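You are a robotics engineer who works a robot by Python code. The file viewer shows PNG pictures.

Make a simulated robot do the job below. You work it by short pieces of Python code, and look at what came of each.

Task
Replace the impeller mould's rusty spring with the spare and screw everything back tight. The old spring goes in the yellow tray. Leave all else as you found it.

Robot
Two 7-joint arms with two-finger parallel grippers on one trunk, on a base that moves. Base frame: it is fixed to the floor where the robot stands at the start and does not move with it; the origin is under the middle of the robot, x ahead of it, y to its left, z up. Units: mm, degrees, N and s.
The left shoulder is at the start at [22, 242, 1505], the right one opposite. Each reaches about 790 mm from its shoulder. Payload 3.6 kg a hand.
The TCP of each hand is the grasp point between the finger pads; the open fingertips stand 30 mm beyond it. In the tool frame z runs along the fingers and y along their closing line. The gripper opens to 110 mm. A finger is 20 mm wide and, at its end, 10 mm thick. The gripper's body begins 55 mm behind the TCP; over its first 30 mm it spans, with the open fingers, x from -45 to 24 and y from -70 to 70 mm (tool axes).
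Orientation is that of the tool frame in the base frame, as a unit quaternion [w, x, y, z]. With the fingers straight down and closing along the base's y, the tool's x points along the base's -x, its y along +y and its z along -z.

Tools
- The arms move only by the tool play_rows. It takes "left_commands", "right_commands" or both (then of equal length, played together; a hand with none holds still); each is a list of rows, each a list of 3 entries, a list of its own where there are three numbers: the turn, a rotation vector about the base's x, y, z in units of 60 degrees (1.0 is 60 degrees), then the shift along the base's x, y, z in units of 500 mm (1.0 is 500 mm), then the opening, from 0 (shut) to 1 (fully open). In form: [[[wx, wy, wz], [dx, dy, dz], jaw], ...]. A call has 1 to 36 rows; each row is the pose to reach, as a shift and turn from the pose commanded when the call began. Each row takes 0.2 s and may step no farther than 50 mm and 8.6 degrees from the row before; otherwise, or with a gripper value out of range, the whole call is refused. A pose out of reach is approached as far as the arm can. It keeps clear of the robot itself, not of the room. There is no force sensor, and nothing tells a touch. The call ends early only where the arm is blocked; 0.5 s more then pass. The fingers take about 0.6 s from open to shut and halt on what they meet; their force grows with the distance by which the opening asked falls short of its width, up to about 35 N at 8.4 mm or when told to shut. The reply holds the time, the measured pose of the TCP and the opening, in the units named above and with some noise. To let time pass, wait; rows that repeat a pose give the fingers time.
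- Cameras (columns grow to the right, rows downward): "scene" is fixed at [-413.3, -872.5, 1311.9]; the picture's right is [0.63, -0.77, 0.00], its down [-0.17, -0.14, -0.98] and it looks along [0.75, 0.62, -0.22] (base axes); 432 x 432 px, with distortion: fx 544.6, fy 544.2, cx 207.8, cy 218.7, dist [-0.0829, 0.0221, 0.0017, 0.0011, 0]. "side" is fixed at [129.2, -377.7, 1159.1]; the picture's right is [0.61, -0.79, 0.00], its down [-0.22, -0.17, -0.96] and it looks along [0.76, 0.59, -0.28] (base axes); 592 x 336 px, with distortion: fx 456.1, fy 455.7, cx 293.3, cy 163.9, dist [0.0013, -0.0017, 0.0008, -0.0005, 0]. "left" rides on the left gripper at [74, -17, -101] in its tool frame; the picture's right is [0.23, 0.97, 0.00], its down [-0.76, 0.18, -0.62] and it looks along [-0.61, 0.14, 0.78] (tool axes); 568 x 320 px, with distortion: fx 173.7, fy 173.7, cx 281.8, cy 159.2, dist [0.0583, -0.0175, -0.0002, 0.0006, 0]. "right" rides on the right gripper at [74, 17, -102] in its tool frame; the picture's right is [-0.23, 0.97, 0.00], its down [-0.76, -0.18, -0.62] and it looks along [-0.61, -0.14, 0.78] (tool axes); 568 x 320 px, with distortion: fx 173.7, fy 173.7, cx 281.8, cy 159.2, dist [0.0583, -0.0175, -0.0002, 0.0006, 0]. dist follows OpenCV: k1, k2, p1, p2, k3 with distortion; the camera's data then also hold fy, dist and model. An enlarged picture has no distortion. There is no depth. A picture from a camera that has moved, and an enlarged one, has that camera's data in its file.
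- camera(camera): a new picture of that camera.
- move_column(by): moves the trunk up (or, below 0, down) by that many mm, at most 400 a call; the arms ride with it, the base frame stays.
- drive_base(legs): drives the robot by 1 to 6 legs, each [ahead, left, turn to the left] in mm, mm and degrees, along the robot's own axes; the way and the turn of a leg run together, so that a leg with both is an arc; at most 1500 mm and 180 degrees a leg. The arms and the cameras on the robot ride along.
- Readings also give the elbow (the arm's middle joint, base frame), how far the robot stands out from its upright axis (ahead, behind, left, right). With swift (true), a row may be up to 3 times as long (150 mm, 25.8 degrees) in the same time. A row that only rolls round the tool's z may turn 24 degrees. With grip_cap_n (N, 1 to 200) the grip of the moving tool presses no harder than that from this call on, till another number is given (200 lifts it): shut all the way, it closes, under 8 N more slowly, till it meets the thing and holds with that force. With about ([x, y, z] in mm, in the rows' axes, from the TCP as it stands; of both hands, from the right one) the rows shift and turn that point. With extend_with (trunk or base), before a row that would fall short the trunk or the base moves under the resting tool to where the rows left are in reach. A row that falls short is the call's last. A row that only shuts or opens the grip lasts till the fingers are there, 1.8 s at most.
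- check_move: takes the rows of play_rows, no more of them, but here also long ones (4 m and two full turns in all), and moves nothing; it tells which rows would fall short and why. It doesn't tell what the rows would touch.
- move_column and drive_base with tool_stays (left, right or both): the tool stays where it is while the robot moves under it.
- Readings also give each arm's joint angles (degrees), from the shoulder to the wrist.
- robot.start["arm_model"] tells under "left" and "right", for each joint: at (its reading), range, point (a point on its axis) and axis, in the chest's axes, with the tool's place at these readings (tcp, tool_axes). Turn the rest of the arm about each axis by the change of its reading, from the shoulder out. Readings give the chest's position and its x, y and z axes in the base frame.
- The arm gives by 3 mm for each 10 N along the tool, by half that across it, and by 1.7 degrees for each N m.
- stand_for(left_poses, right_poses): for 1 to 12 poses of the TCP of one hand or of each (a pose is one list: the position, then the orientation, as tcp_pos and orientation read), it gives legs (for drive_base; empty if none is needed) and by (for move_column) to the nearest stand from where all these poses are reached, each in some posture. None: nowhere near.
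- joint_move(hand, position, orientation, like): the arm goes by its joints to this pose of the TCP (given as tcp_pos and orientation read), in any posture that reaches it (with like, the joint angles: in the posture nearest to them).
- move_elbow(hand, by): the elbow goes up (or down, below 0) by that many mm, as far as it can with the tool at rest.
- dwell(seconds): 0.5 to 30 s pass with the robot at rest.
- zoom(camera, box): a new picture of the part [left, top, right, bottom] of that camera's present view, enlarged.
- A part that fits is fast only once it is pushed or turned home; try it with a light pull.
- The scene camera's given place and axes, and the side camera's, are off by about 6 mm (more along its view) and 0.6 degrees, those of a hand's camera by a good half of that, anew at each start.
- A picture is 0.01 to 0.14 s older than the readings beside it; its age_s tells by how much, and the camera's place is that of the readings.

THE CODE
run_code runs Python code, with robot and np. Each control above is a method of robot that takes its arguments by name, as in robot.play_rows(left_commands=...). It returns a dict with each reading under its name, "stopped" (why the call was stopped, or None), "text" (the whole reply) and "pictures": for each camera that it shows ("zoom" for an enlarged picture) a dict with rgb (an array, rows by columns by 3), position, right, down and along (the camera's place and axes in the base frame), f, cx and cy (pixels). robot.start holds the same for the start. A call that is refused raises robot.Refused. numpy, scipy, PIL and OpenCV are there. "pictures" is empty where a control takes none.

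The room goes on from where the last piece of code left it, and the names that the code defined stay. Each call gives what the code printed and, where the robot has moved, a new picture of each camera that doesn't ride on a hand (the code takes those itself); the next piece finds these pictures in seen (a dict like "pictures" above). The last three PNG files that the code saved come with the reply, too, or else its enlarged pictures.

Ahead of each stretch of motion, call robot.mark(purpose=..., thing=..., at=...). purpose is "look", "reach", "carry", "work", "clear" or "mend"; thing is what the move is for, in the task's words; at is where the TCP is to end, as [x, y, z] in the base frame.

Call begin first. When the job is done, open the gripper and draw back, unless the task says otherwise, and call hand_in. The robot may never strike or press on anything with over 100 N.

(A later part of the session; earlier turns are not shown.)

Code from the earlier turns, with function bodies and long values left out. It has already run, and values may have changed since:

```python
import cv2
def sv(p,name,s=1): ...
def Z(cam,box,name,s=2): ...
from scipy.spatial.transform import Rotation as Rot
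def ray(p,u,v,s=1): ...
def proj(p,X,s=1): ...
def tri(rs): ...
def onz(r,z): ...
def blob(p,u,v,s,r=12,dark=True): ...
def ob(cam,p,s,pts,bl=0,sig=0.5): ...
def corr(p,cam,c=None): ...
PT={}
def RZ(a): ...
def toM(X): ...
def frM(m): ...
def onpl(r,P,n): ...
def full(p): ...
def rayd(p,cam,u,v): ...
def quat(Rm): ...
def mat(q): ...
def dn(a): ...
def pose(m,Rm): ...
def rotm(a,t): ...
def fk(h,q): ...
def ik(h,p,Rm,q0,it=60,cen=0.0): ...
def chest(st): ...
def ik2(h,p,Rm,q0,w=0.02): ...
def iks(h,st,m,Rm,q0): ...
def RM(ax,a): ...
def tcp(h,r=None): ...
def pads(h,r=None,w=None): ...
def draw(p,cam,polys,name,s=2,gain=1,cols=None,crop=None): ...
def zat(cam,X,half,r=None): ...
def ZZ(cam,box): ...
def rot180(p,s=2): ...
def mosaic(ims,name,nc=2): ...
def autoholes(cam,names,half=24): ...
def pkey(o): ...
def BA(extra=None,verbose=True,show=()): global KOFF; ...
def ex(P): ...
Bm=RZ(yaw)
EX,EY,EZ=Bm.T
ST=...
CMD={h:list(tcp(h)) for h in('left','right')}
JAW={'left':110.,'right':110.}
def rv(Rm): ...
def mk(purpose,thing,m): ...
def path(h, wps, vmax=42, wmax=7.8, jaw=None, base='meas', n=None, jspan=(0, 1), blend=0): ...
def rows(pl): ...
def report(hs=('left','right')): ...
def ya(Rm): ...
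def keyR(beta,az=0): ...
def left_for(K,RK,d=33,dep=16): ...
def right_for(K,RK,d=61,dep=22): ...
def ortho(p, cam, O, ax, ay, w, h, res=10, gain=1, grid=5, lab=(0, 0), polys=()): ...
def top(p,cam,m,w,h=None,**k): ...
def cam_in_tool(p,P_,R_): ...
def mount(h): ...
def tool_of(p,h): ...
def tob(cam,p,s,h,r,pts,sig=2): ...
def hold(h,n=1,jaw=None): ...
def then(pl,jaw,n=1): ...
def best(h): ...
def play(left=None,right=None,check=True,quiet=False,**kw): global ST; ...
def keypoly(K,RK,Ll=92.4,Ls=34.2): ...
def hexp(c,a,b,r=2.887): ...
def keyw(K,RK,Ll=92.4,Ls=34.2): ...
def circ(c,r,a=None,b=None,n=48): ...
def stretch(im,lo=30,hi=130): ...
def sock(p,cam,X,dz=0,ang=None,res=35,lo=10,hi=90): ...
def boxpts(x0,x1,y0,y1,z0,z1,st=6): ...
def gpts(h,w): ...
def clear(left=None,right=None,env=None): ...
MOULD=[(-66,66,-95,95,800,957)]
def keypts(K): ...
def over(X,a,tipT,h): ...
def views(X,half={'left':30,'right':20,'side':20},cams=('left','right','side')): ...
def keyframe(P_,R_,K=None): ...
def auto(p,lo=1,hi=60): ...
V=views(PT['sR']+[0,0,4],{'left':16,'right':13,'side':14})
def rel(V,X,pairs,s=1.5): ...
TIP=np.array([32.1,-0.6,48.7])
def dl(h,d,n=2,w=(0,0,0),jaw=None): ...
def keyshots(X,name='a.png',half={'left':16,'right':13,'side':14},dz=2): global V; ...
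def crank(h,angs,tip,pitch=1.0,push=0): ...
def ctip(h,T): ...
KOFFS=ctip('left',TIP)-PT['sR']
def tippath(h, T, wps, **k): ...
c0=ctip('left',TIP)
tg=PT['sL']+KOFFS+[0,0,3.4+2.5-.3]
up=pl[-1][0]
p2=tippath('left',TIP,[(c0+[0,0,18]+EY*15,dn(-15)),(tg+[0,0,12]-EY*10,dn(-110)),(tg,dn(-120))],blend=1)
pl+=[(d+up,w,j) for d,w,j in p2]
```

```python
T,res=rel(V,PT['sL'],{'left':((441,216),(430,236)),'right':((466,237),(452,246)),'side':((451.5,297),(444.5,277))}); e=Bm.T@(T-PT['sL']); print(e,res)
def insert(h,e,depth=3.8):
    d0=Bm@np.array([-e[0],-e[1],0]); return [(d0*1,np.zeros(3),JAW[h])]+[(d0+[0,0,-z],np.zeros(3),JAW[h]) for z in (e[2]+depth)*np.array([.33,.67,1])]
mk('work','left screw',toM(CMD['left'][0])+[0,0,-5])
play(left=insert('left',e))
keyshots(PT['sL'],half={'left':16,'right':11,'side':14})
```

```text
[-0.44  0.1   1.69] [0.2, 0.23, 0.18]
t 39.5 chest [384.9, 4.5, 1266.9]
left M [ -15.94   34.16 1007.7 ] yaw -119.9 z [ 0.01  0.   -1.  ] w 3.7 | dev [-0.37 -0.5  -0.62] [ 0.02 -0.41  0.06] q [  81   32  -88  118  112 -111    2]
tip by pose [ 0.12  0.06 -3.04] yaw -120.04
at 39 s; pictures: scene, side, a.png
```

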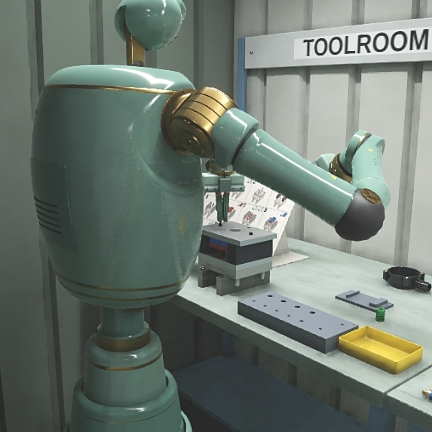

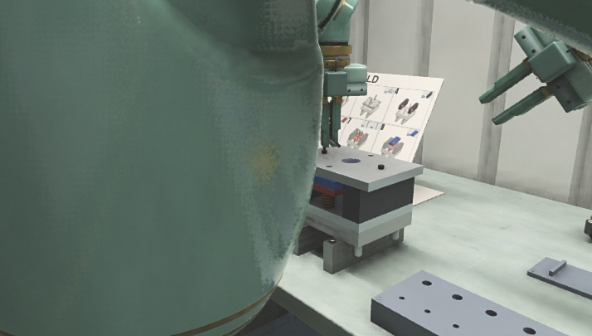

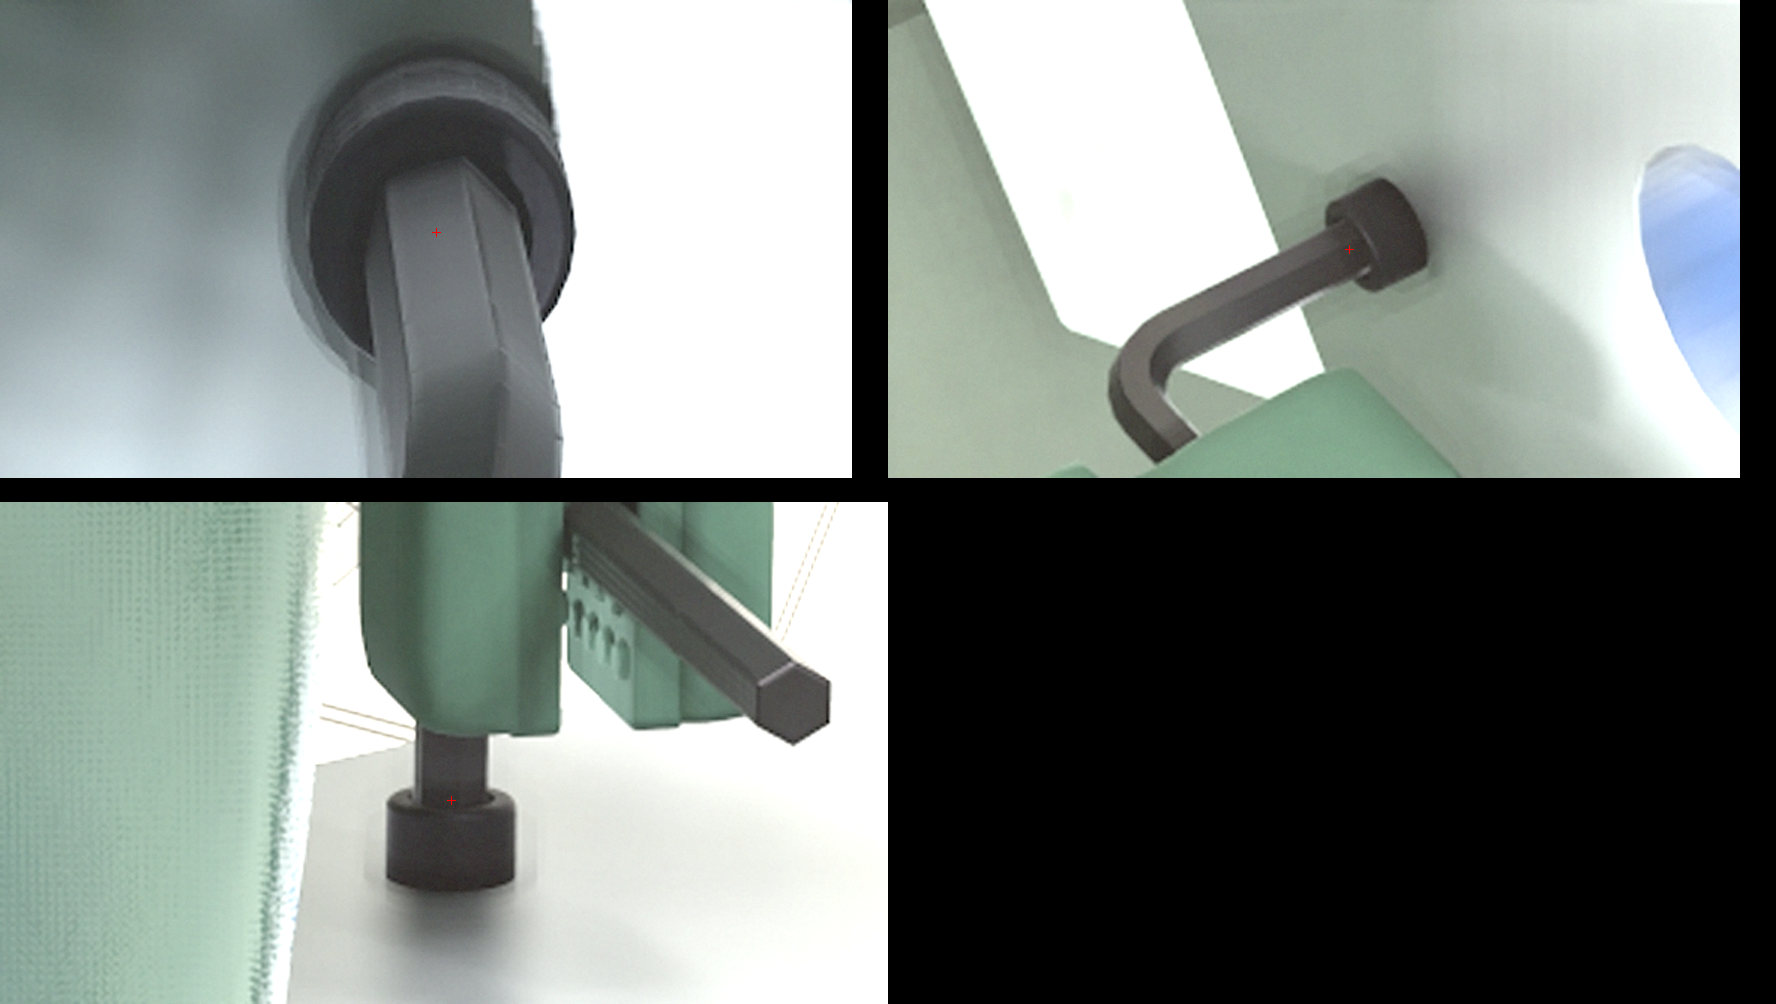

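```python
KOFFL=ctip('left',TIP)-PT['sL']; print(Bm.T@KOFFL)
play(left=crank('left',[3,7,12],TIP))
V1=views(PT['sL']+[0,0,2],{'left':16,'side':14},cams=('left','side')); print('yaw by picture',ya(tool_of(V1['left'],'left')[1]))
play(left=crank('left',list(np.cumsum([5,7]+[8.2]*10+[7,5,2])),TIP))
V2=views(PT['sL']+[0,0,2],{'left':16,'side':14},cams=('left','side'))
mosaic([draw(auto(v[c]),c,[PT['sL'][None]],None,1.5,1) for v in (V1,V2) for c in v],'a.png')
```

```text
[-0.75 -0.07 -2.48]
t 41.0 chest [385.3, 4.6, 1266.9]
left M [ -10.33   32.27 1007.1 ] yaw -107.9 z [ 0.  0. -1.] w 3.7 | dev [-0.95  0.22 -1.26] [ 0.08 -0.09  0.06] q [  82   31  -89  116  113 -109   12]
yaw by picture -107.98520247064137
t 44.3 chest [386.1, 5.6, 1270.6]
left M [  31.51   63.28 1009.8 ] yaw 0.2 z [ 0. -0. -1.] w 3.7 | dev [-0.56 -0.09  1.14] [-0.23 -0.02  0.21] q [  92   34 -100  110  113  -96  106]
at 44 s; pictures: scene, side, a.png
```

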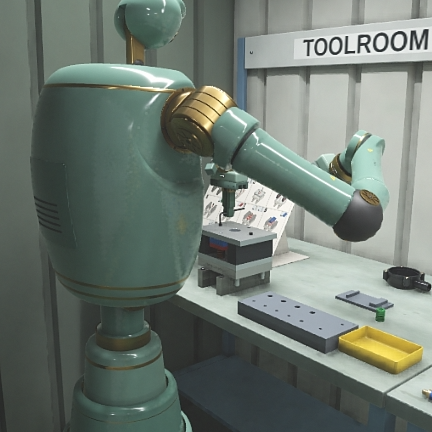

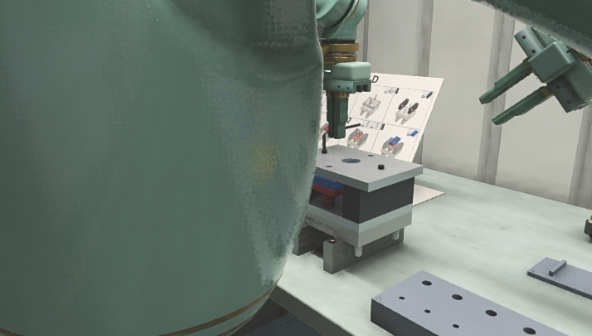

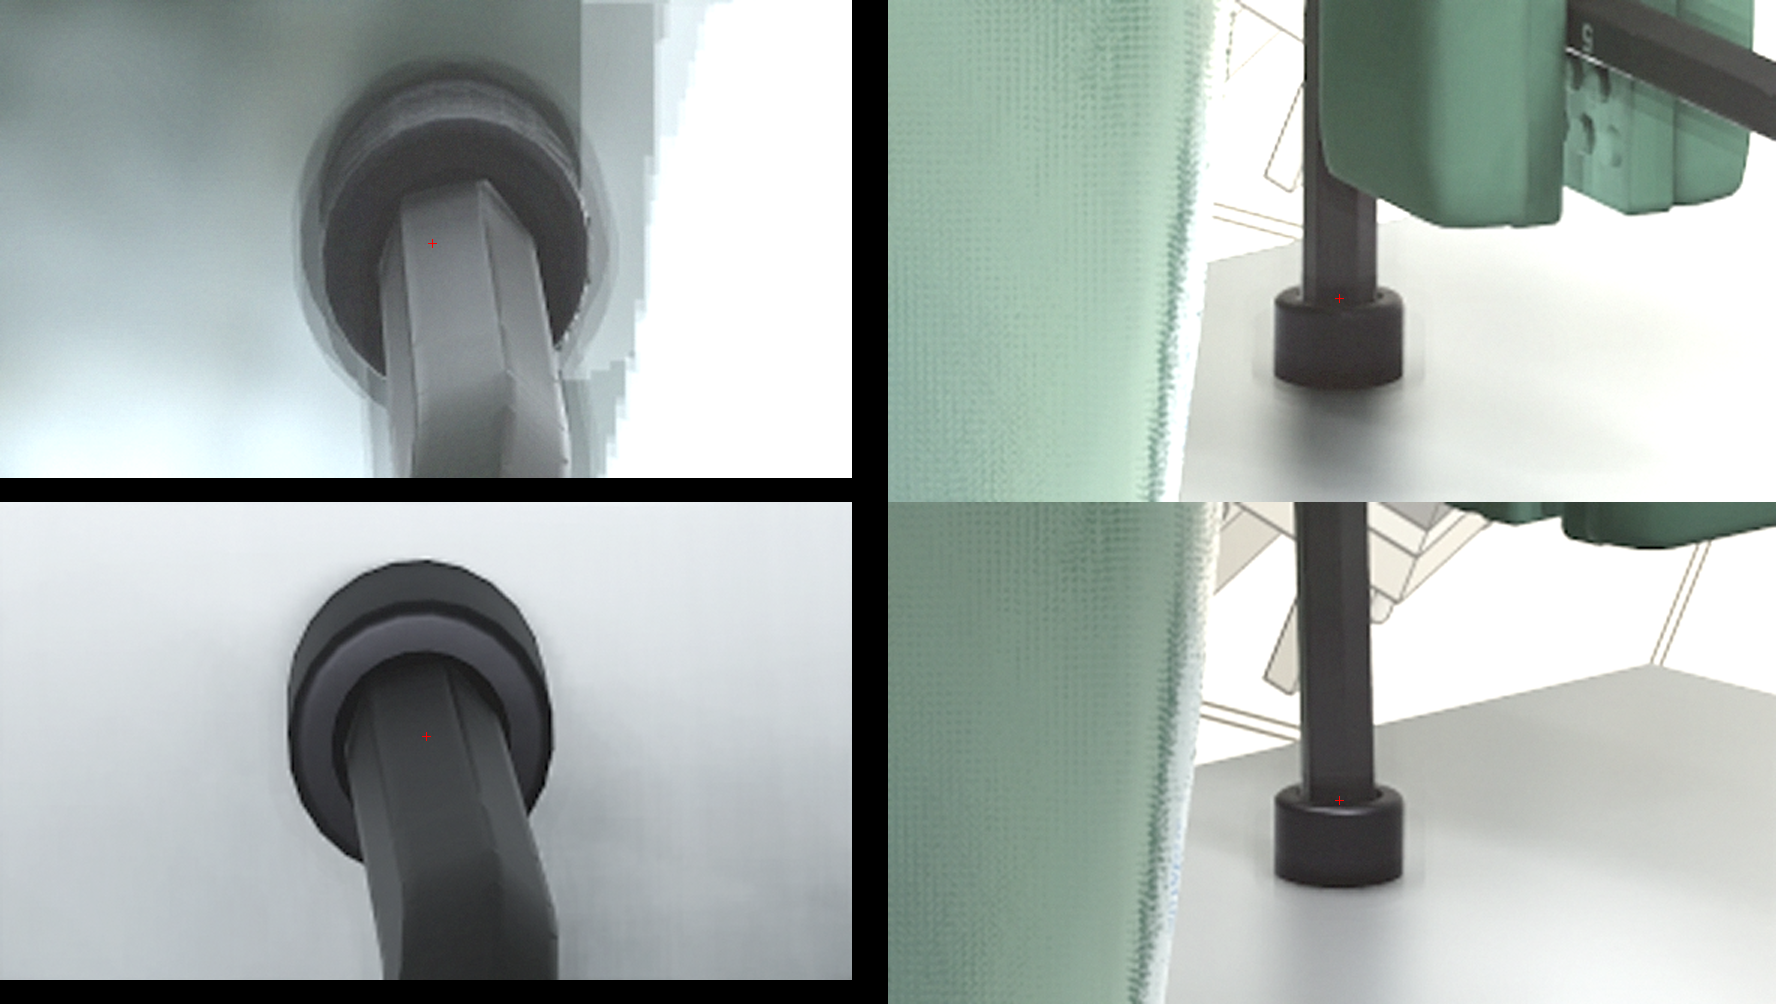

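```python
LWAIT=(frM([35,215,1045]),RM('x',-30)@dn(0))
ll=path('left',[(CMD['left'][0]+[0,0,9],dn(0))],base='cmd',n=1)
up=ll[-1][0]; CMD['left'][0]+=up
l2=path('left',[(CMD['left'][0]+[0,0,15]+EY*10,dn(0)),LWAIT],base='cmd',blend=.7); CMD['left'][0]-=up
ll+=[(d+up,w,j) for d,w,j in l2]
ZP=PT['FR'][2]; print(ZP,PT['sR'])
tr=(PT['sR']*[1,1,0]+[0,0,ZP+30+14],dn(-275))
rr=path('right',[tr],base='cmd',jaw=22)
clear(ll,rr,MOULD)
print(robot.check_move(left_commands=rows(ll+[ll[-1]]*(len(rr)-len(ll))),right_commands=rows(rr))['text'])
```

```text
956.0979449214726 [736.68 -71.55 962.12]
hands [179, 182, 210, 241, 274, 302, 306, 293, 282, 267, 253, 241, 227, 213, 205]
room [12, 24, 31, 46, 69, 79, 68, 57, 46, 37, 30, 24, 19, 15, 13]
every row is in reach
at 44 s; pictures: scene, side
```

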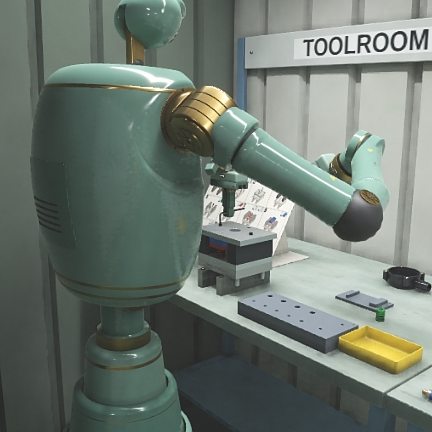

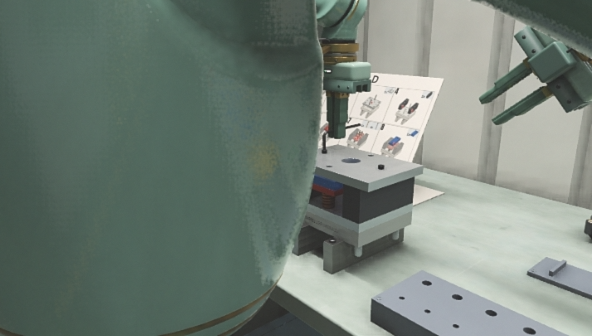

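```python
mk('reach','right screw',toM(tr[0]))
play(left=ll,right=rr)
print(ST['text'].split('\n')[9:13])
def fshots(X,h='right',name='a.png',half={'right':30,'left':18,'side':24},extra=()):
    global V
    V=views(X,half,cams=tuple(half)); P_,R_=tool_of(V[h],h)
    r_={h+'_tcp_pos':P_,h+'_orientation':quat(R_),h+'_width':ST[h+'_width']}
    mosaic([draw(V[c],c,pads(h,r_)+[X[None]]+list(extra),None,1.5,1.4) for c in V],name)
    print('tcp by picture - X',Bm.T@(P_-X),'yaw %.2f'%ya(R_))
fshots(PT['sR']+[0,0,.3])
```

```text
t 47.8 chest [386.1, 5.9, 1270.8]
left M [  34.15  215.44 1045.  ] yaw 0.1 z [ 0.   -0.49 -0.87] w 3.7 | dev [-0.85  0.44  0.  ] [ 0.42 -0.02  0.05] q [ 81  70 -84 108 131 -80  55]
right M [  1.02 -63.64 999.6 ] yaw 84.8 z [-0.  0. -1.] w 22.5 | dev [ 0.28 -0.3  -0.5 ] [ 0.15  0.17 -0.19] q [  75   14  -83  102 -148  118  141]
['right_joint angles: [74.9, 13.7, -82.6, 101.9, -148.3, 118.5, 141.0]', 'right_elbow: [631.3, -339.0, 1165.6]', "left joints allow a turn about the tool's z of: [270.0, -120.0]", "right joints allow a turn about the tool's z of: [40.0, -330.0]"]
tcp by picture - X [-1.14  0.87 37.8 ] yaw 84.82
at 48 s; pictures: scene, side, a.png
```

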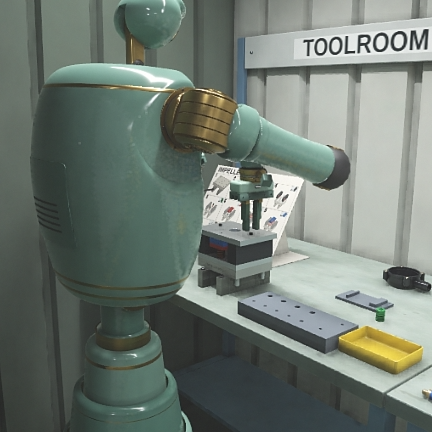

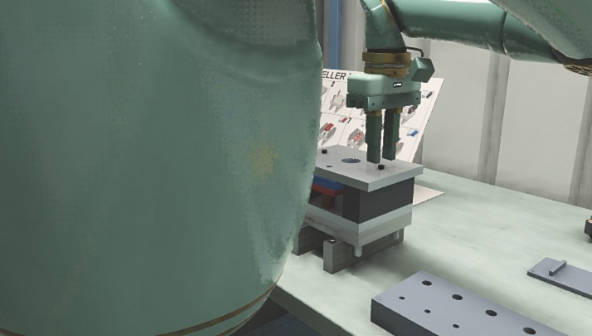

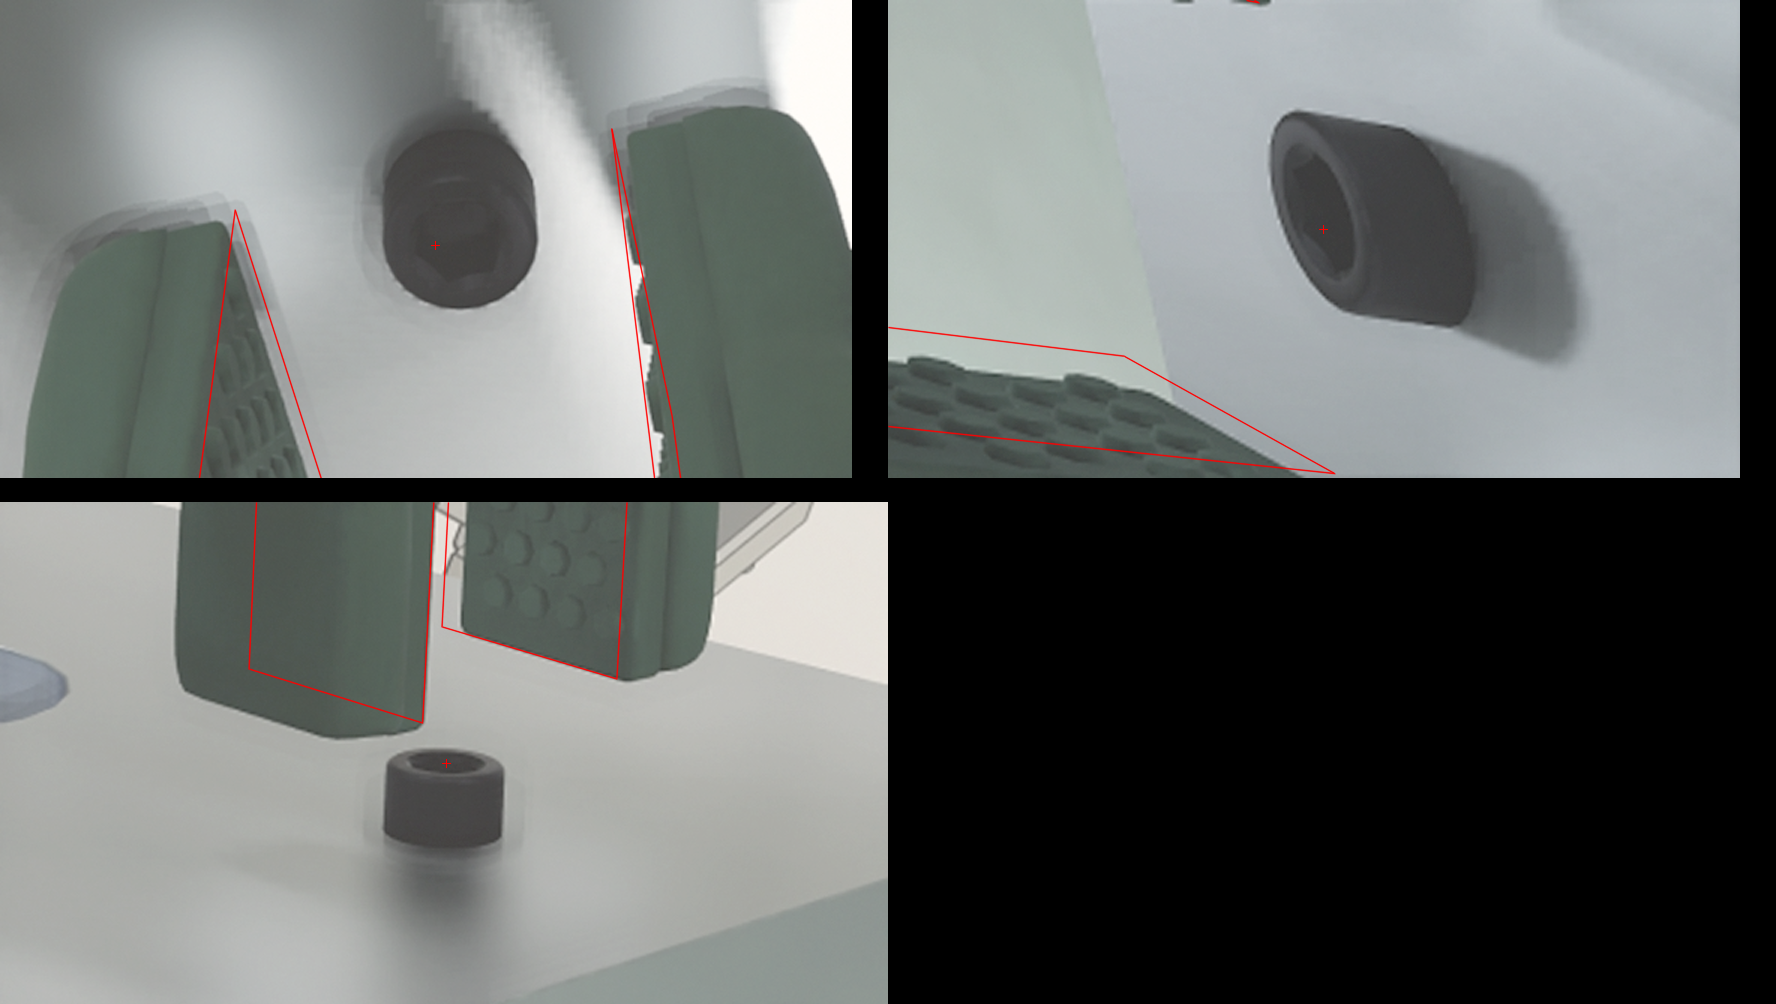

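```python
def loc(p,h,X,uv,s=1.5,dz=0):
    P_,R_=tool_of(p,h); Y=onz(ray(corr(p,h),*uv,s),X[2]-dz); e=Bm.T@(P_-Y); return e
e=loc(V['right'],'right',PT['sR']+[0,0,.3],(461,240)); print(e)
dz=-(e[2]+6.3-30-1.3)
d0=np.array([-e[0],-e[1],dz]); print(d0)
mk('reach','right screw',toM(CMD['right'][0])+d0)
play(right=then(dl('right',d0,3,jaw=16),0))
fshots(PT['sR']+[0,0,.3])
```

```text
[ 0.51  0.68 37.8 ]
[ -0.51  -0.68 -12.8 ]
t 49.3 chest [386.1, 5.9, 1270.8]
right M [ -0.   -63.14 986.4 ] yaw 84.9 z [-0. -0. -1.] w 9.0 | dev [-0.23  0.89 -0.9 ] [-0.1   0.24 -0.13] q [  74   14  -83  101 -149  117  141]
tcp by picture - X [-0.51  1.   26.21] yaw 84.81
at 49 s; pictures: scene, side, a.png
```

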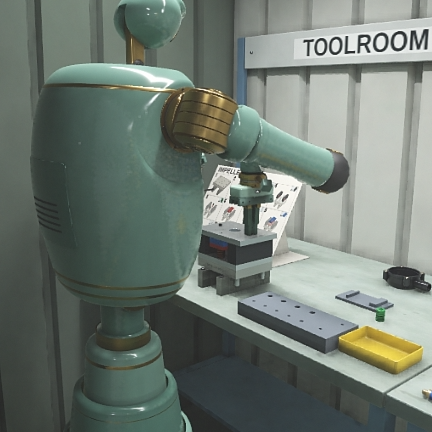

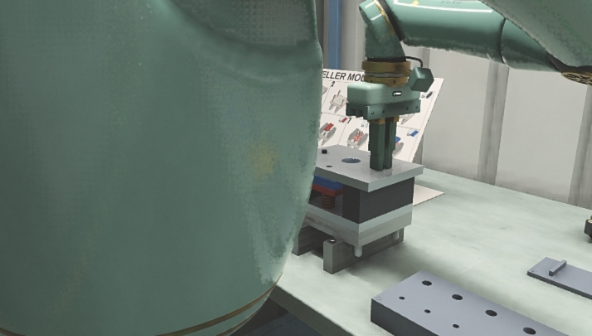

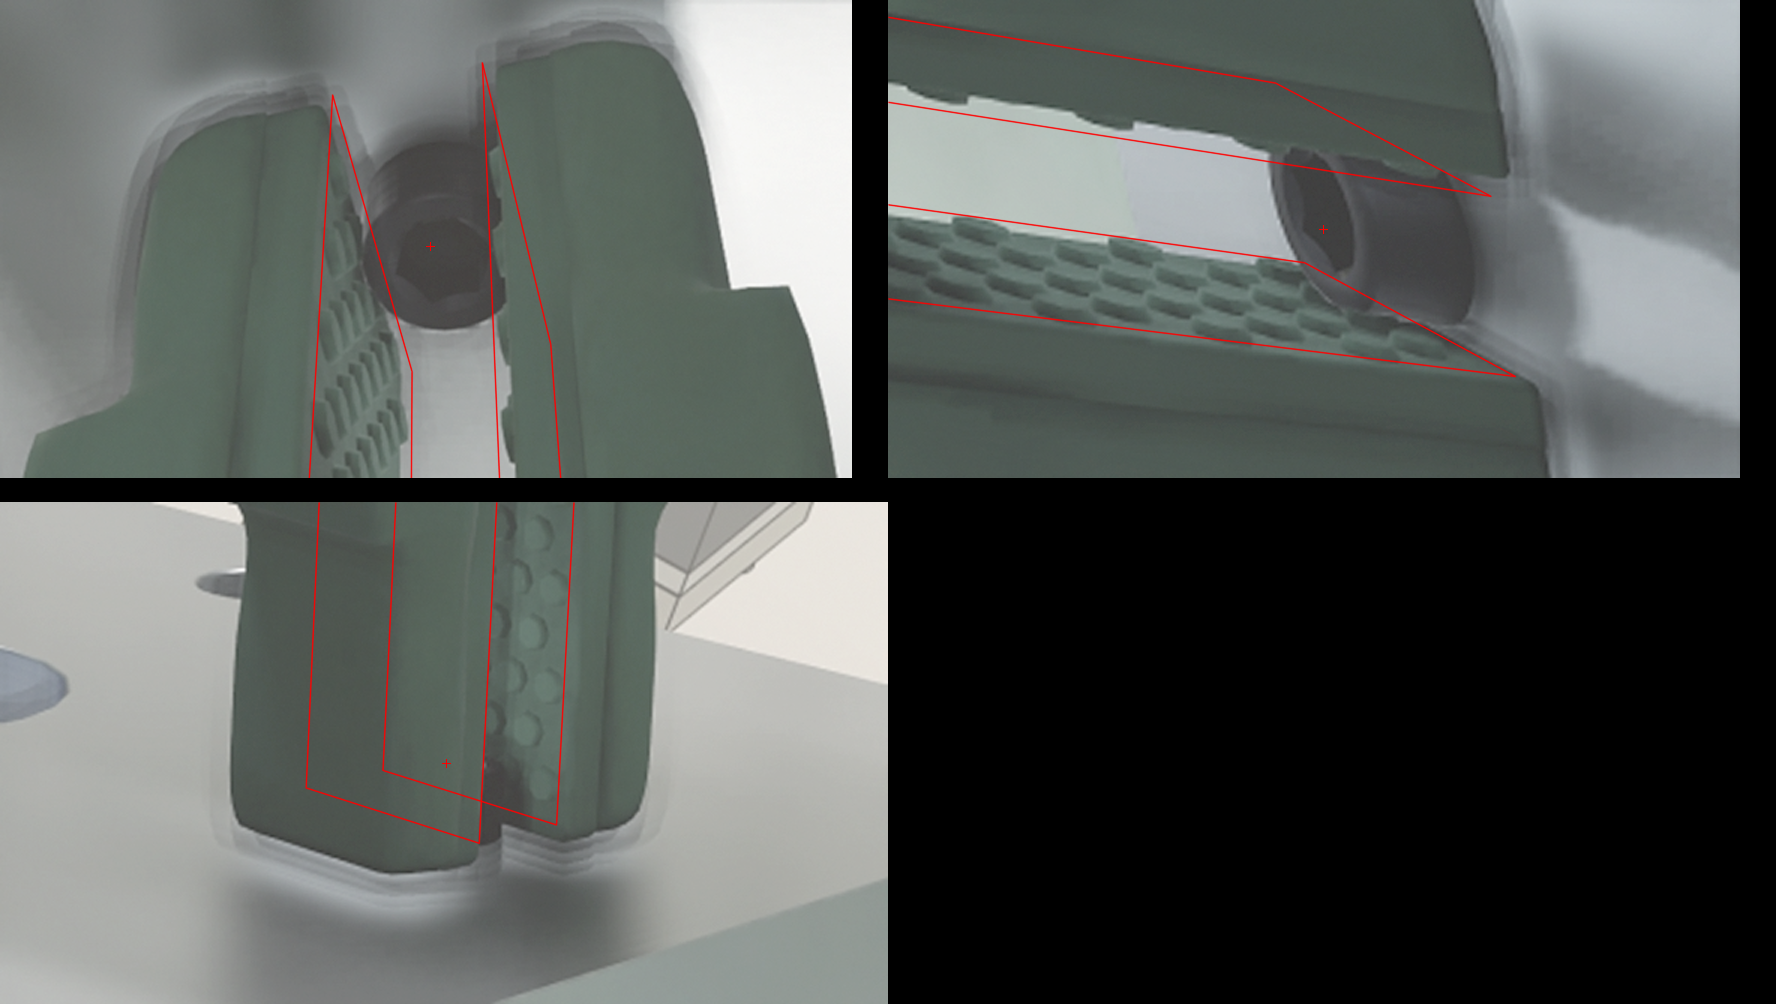

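```python
def intool(p,h,uv,s,depth):
    P_,R_=tool_of(p,h); o,d=ray(corr(p,h),*uv,s); o=R_.T@(o-P_); d=R_.T@d; return o+d*(depth-o[2])/d[2]
print(intool(V['right'],'right',(445,260),1.5,25))
def roll(h,ang,dz=0,jaw=None,step=23.5):
    n=int(np.ceil(abs(ang)/step+.6)); sp=np.ones(n); sp[0]=.7; sp[-1]=.7; f=np.cumsum(sp)/sp.sum()
    return [(np.array([0,0,dz*x]),np.array([0,0,ang*x]),JAW[h] if jaw is None else jaw) for x in f]
pl=roll('right',310,dz=.86)
print(robot.check_move(right_commands=rows(pl))['text'])
mk('work','right screw',toM(CMD['right'][0]))
try: play(right=pl)
except robot.Refused as ex_: print('refused',ex_)
print([l for l in ST['text'].split('\n') if 'allow' in l])
fshots(PT['sR']+[0,0,1.2])
```

```text
[ 0.46  0.06 25.  ]
every row is in reach
t 53.5 chest [385.7, 5.6, 1268.7]
right M [ -0.42 -62.61 987.5 ] yaw 35.1 z [-0.    0.01 -1.  ] w 9.0 | dev [-0.65  1.41 -0.66] [0.27 0.24 0.12] q [ 105    8 -119  102 -104   72 -146]
["right joints allow a turn about the tool's z of: [350.0, -20.0]"]
tcp by picture - X [ 0.86  0.64 25.3 ] yaw 35.04
at 54 s; pictures: scene, side, a.png
```

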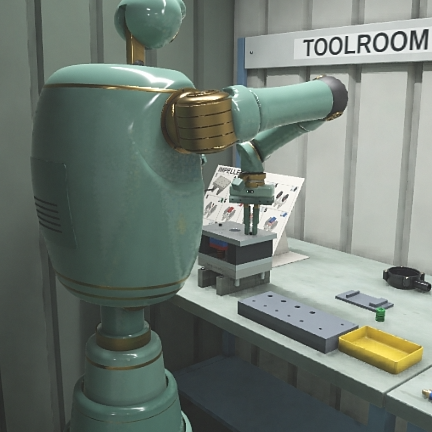

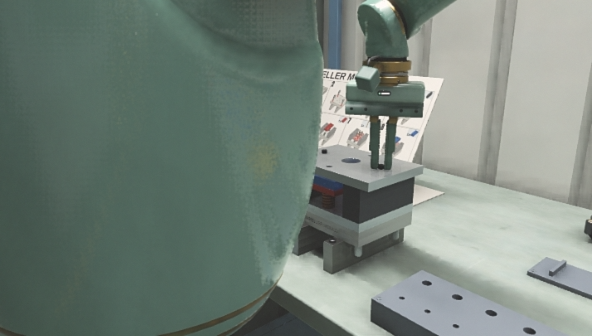

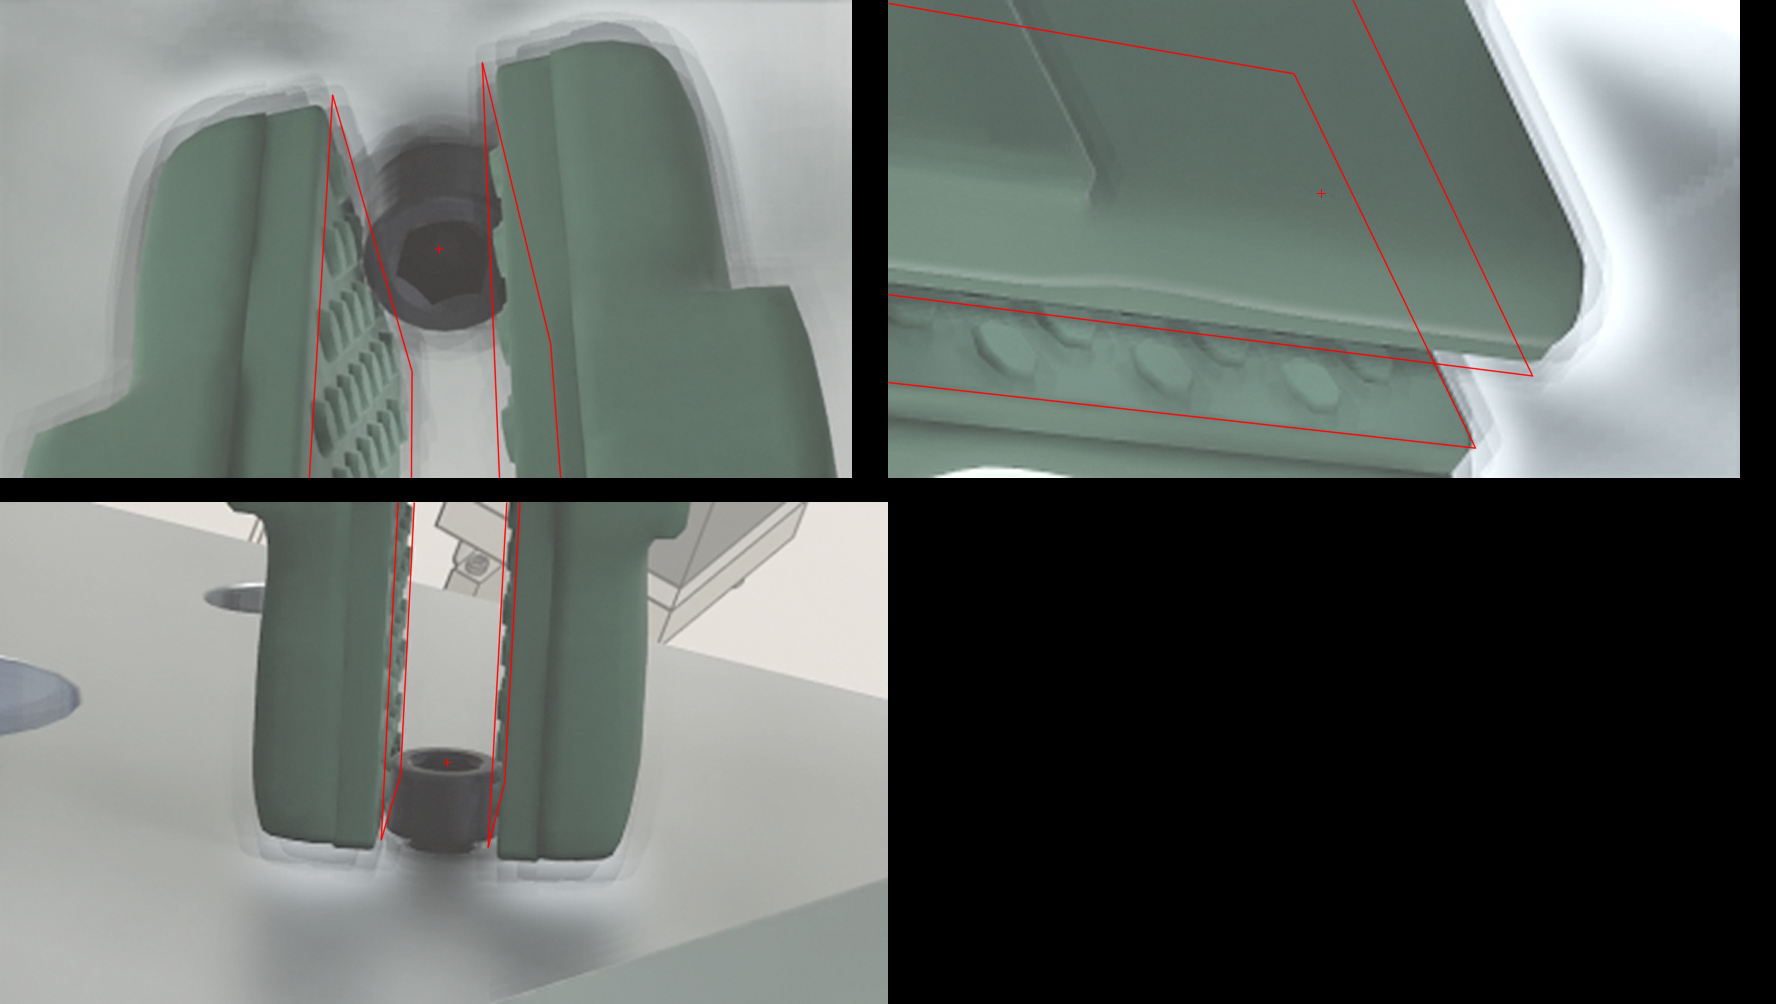

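```python
def seq(*parts):
    out=[]; d0=np.zeros(3); w0=np.zeros(3)
    for p in parts:
        out+=[(d0+d,w0+w,j) for d,w,j in p]; d0,w0=out[-1][:2]
    return out
def jawrow(j): return [(np.zeros(3),np.zeros(3),j)]
def headz(X,guess,cam='side',half=24):
    z=zat(cam,X+[0,0,guess],half); q=corr(z,cam); hs=np.arange(guess+9,guess-5,-.05)
    away=(X-q['position'])*[1,1,0]; away/=np.linalg.norm(away)
    uv=proj(q,X+away*4.4+hs[:,None]*[0,0,1.]).astype(np.float32)
    g=cv2.remap(z['rgb'].astype(np.float32).mean(2),uv[None,:,0],uv[None,:,1],cv2.INTER_LINEAR)[0]
    thr=(np.percentile(g,80)+g.min())/2; i=np.argmax(g<thr); return hs[i],z
h0,_=headz(PT['sR'],1.2); print('head',h0)
def stroke_out(extra_down=0,pull=1.5,ang=310):
    return seq(jawrow(17),roll('right',-ang,dz=-extra_down,jaw=17),jawrow(0),roll('right',ang,dz=ang/360+pull,jaw=0))
HZ=[h0]; down=1.0
for k in range(2):
    ok=play(right=stroke_out(down),quiet=True); down=1.5
    h1,z=headz(PT['sR'],HZ[-1]+1); HZ.append(h1); print(ok,ST['time'],'head',round(h1,2),'w',ST['right_width']); report(['right'])
    if not ok or not .5<HZ[-1]-HZ[-2]<1.3: break
fshots(PT['sR']+[0,0,HZ[-1]],half={'right':30,'side':24})
```

```text
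head 1.1499999999998707
True 60.8 head 1.95 w 8.6
right M [  0.51 -63.64 987.9 ] yaw 34.9 z [-0.  0. -1.] w 8.6 | dev [ 0.28  0.38 -1.62] [ 0.01  0.26 -0.13] q [ 106    8 -119  102 -104   72 -146]
True 67.9 head 2.85 w 8.3
right M [ -0.13 -63.98 988.5 ] yaw 35.0 z [-0. -0. -1.] w 8.3 | dev [-0.36  0.04 -1.88] [-0.05  0.11 -0.02] q [ 106    8 -119  102 -103   72 -145]
tcp by picture - X [ 0.2   0.13 23.58] yaw 35.03
at 68 s; pictures: scene, side, a.png
```

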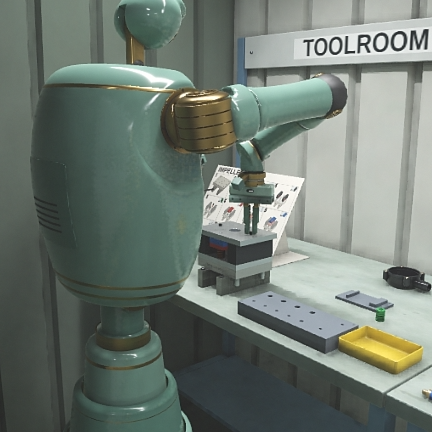

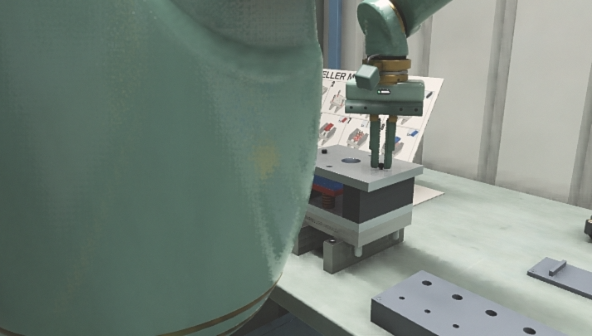

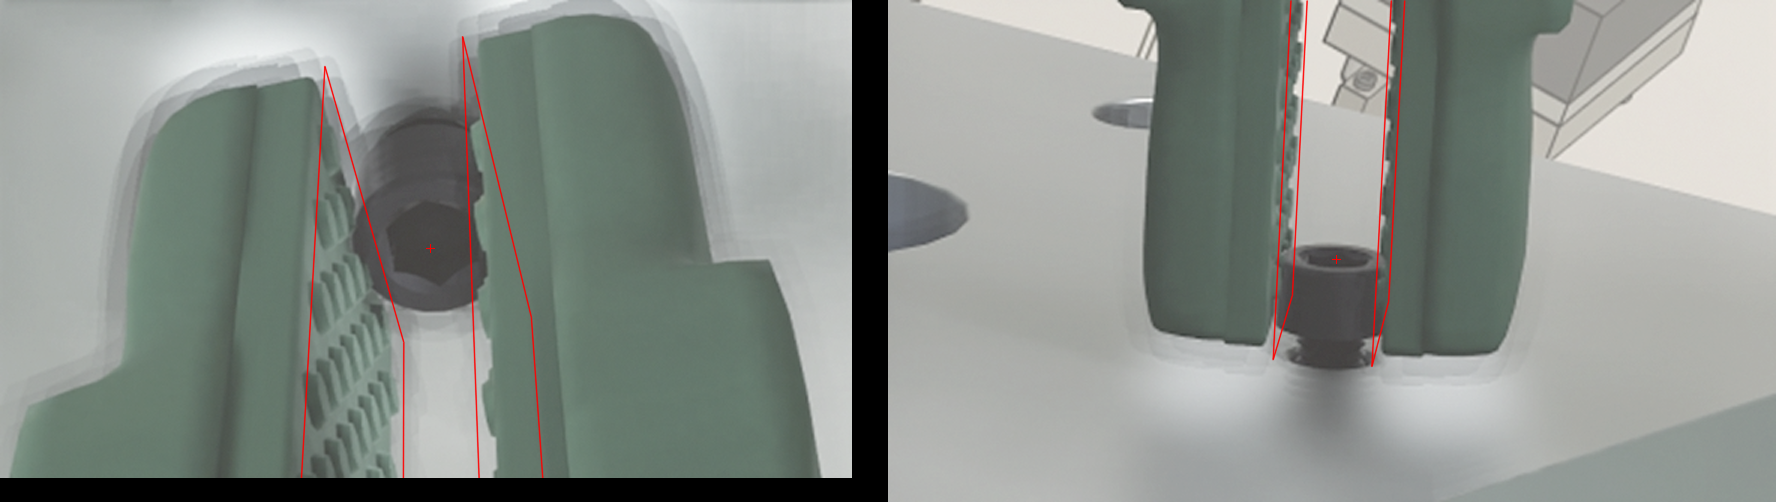

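```python
for k in range(5):
    ok=play(right=stroke_out(1.5,ang=325),quiet=True)
    h1,z=headz(PT['sR'],HZ[-1]+1); HZ.append(h1); print(ok,ST['time'],'head',round(h1,2),'w',ST['right_width'],Bm.T@(tcp('right')[0]-CMD['right'][0]))
    if not ok or not .6<HZ[-1]-HZ[-2]<1.25: break
fshots(PT['sR']+[0,0,HZ[-1]],half={'right':30,'side':24})
```

```text
True 75.6 head 3.7 w 8.4 [-0.09  0.2  -2.48]
True 83.1 head 4.65 w 8.5 [-0.91 -0.28 -1.29]
True 91.2 head 7.35 w 8.4 [0.87 0.5  0.71]
tcp by picture - X [ 0.62 -0.2  23.2 ] yaw 35.14
at 91 s; pictures: scene, side, a.png
```

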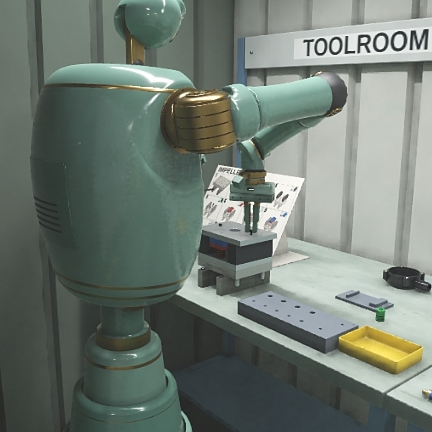

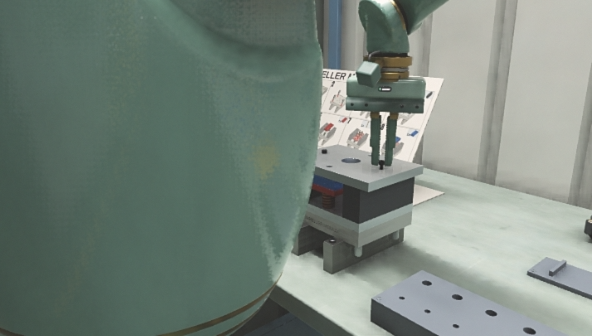

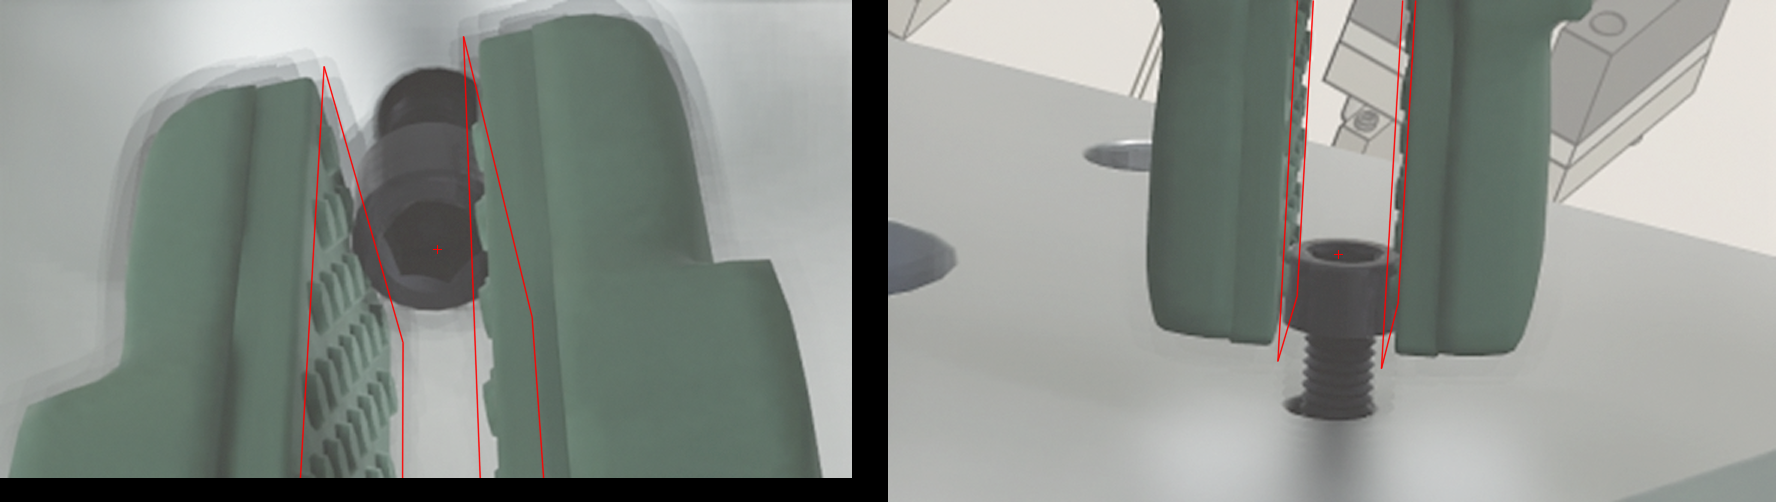

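```python
SCR_OUT={'sR':[CMD['right'][0].copy(),CMD['right'][1].copy(),HZ[-1]]}
mk('carry','right screw',toM(CMD['right'][0])+[0,0,92])
play(right=path('right',[(CMD['right'][0]+[-.1,.5,92],CMD['right'][1])],base='cmd',vmax=22))
V={'side':zat('side',PT['sR']+[0,0,50],75),'left':zat('left',PT['sR']+[0,0,45],70),'scene':zat('scene',PT['sR']+[0,0,50],36),'right':zat('right',PT['sR']+[0,0,50],50)}
ax=np.array([PT['sR']+[0,0,z] for z in(-6,100)])
mosaic([draw(V[c],c,[ax],None,1.5 if c!='scene' else 1.15,1.4) for c in V],'a.png')
```

```text
t 92.8 chest [384.5, 5.7, 1269.3]
right M [  -0.04  -62.94 1084.8 ] yaw 35.1 z [-0.  0. -1.] w 8.4 | dev [-0.08  0.61 -0.29] [0.16 0.2  0.12] q [ 117   10 -113  104  -94   80 -152]
at 93 s; pictures: scene, side, a.png
```

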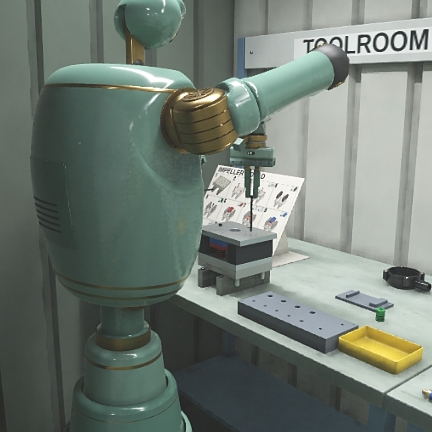

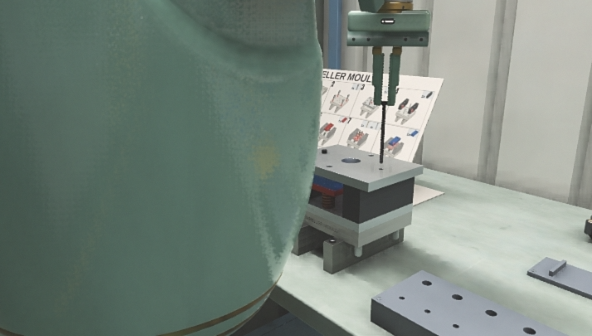

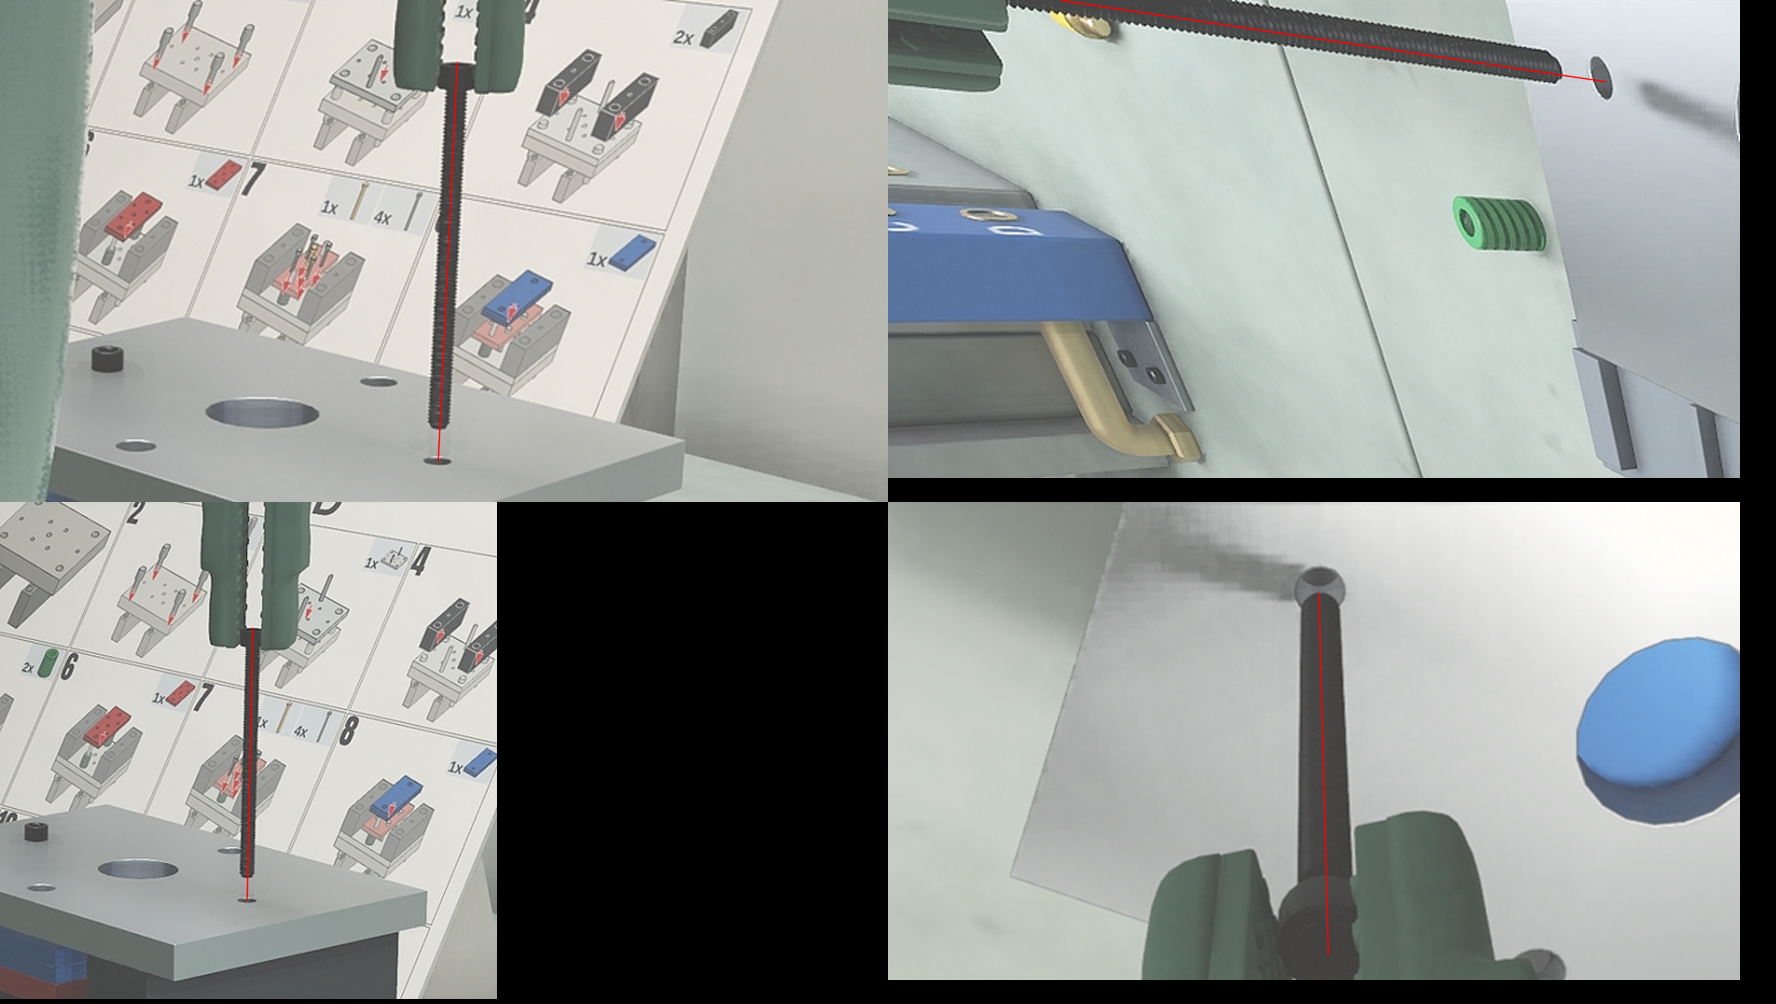

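```python
STIP=np.array([0.3,0,119.5])
print(toM(PT['s1']),toM(PT['s2']))
c0=ctip('right',STIP)
tg=PT['s2']+[0,0,5]
pl=tippath('right',STIP,[(c0+[0,0,6]-EY*60,dn(20)),(tg+[0,0,25],dn(-45)),(tg,dn(-50))],blend=.8)
mk('carry','right screw',toM(tg)+[0,0,119.5])
play(right=pl)
def tipshots(X,half={'right':16,'scene':10},name='a.png',dz=2):
    global V
    V=views(X+[0,0,dz],half,cams=tuple(half))
    mosaic([draw(V[c],c,[X[None]],None,1.5,1.5) for c in V],name)
    for c in V: print(c,proj(corr(V[c],c),X,1.5)[0])
tipshots(PT['s2'])
```

```text
[-104.54 -395.2   834.56] [ -49.65 -410.18  834.55]
t 95.6 chest [384.4, 5.7, 1269.4]
right M [ -48.89 -408.12  956.9 ] yaw -50.0 z [ 0. -0. -1.] w 8.4 | dev [ 0.58  2.29 -2.15] [-0.15 -0.07  0.05] q [ 101   75 -122  124 -127   80 -101]
right [437.14 231.93]
scene [327.34 352.  ]
at 96 s; pictures: scene, side, a.png
```

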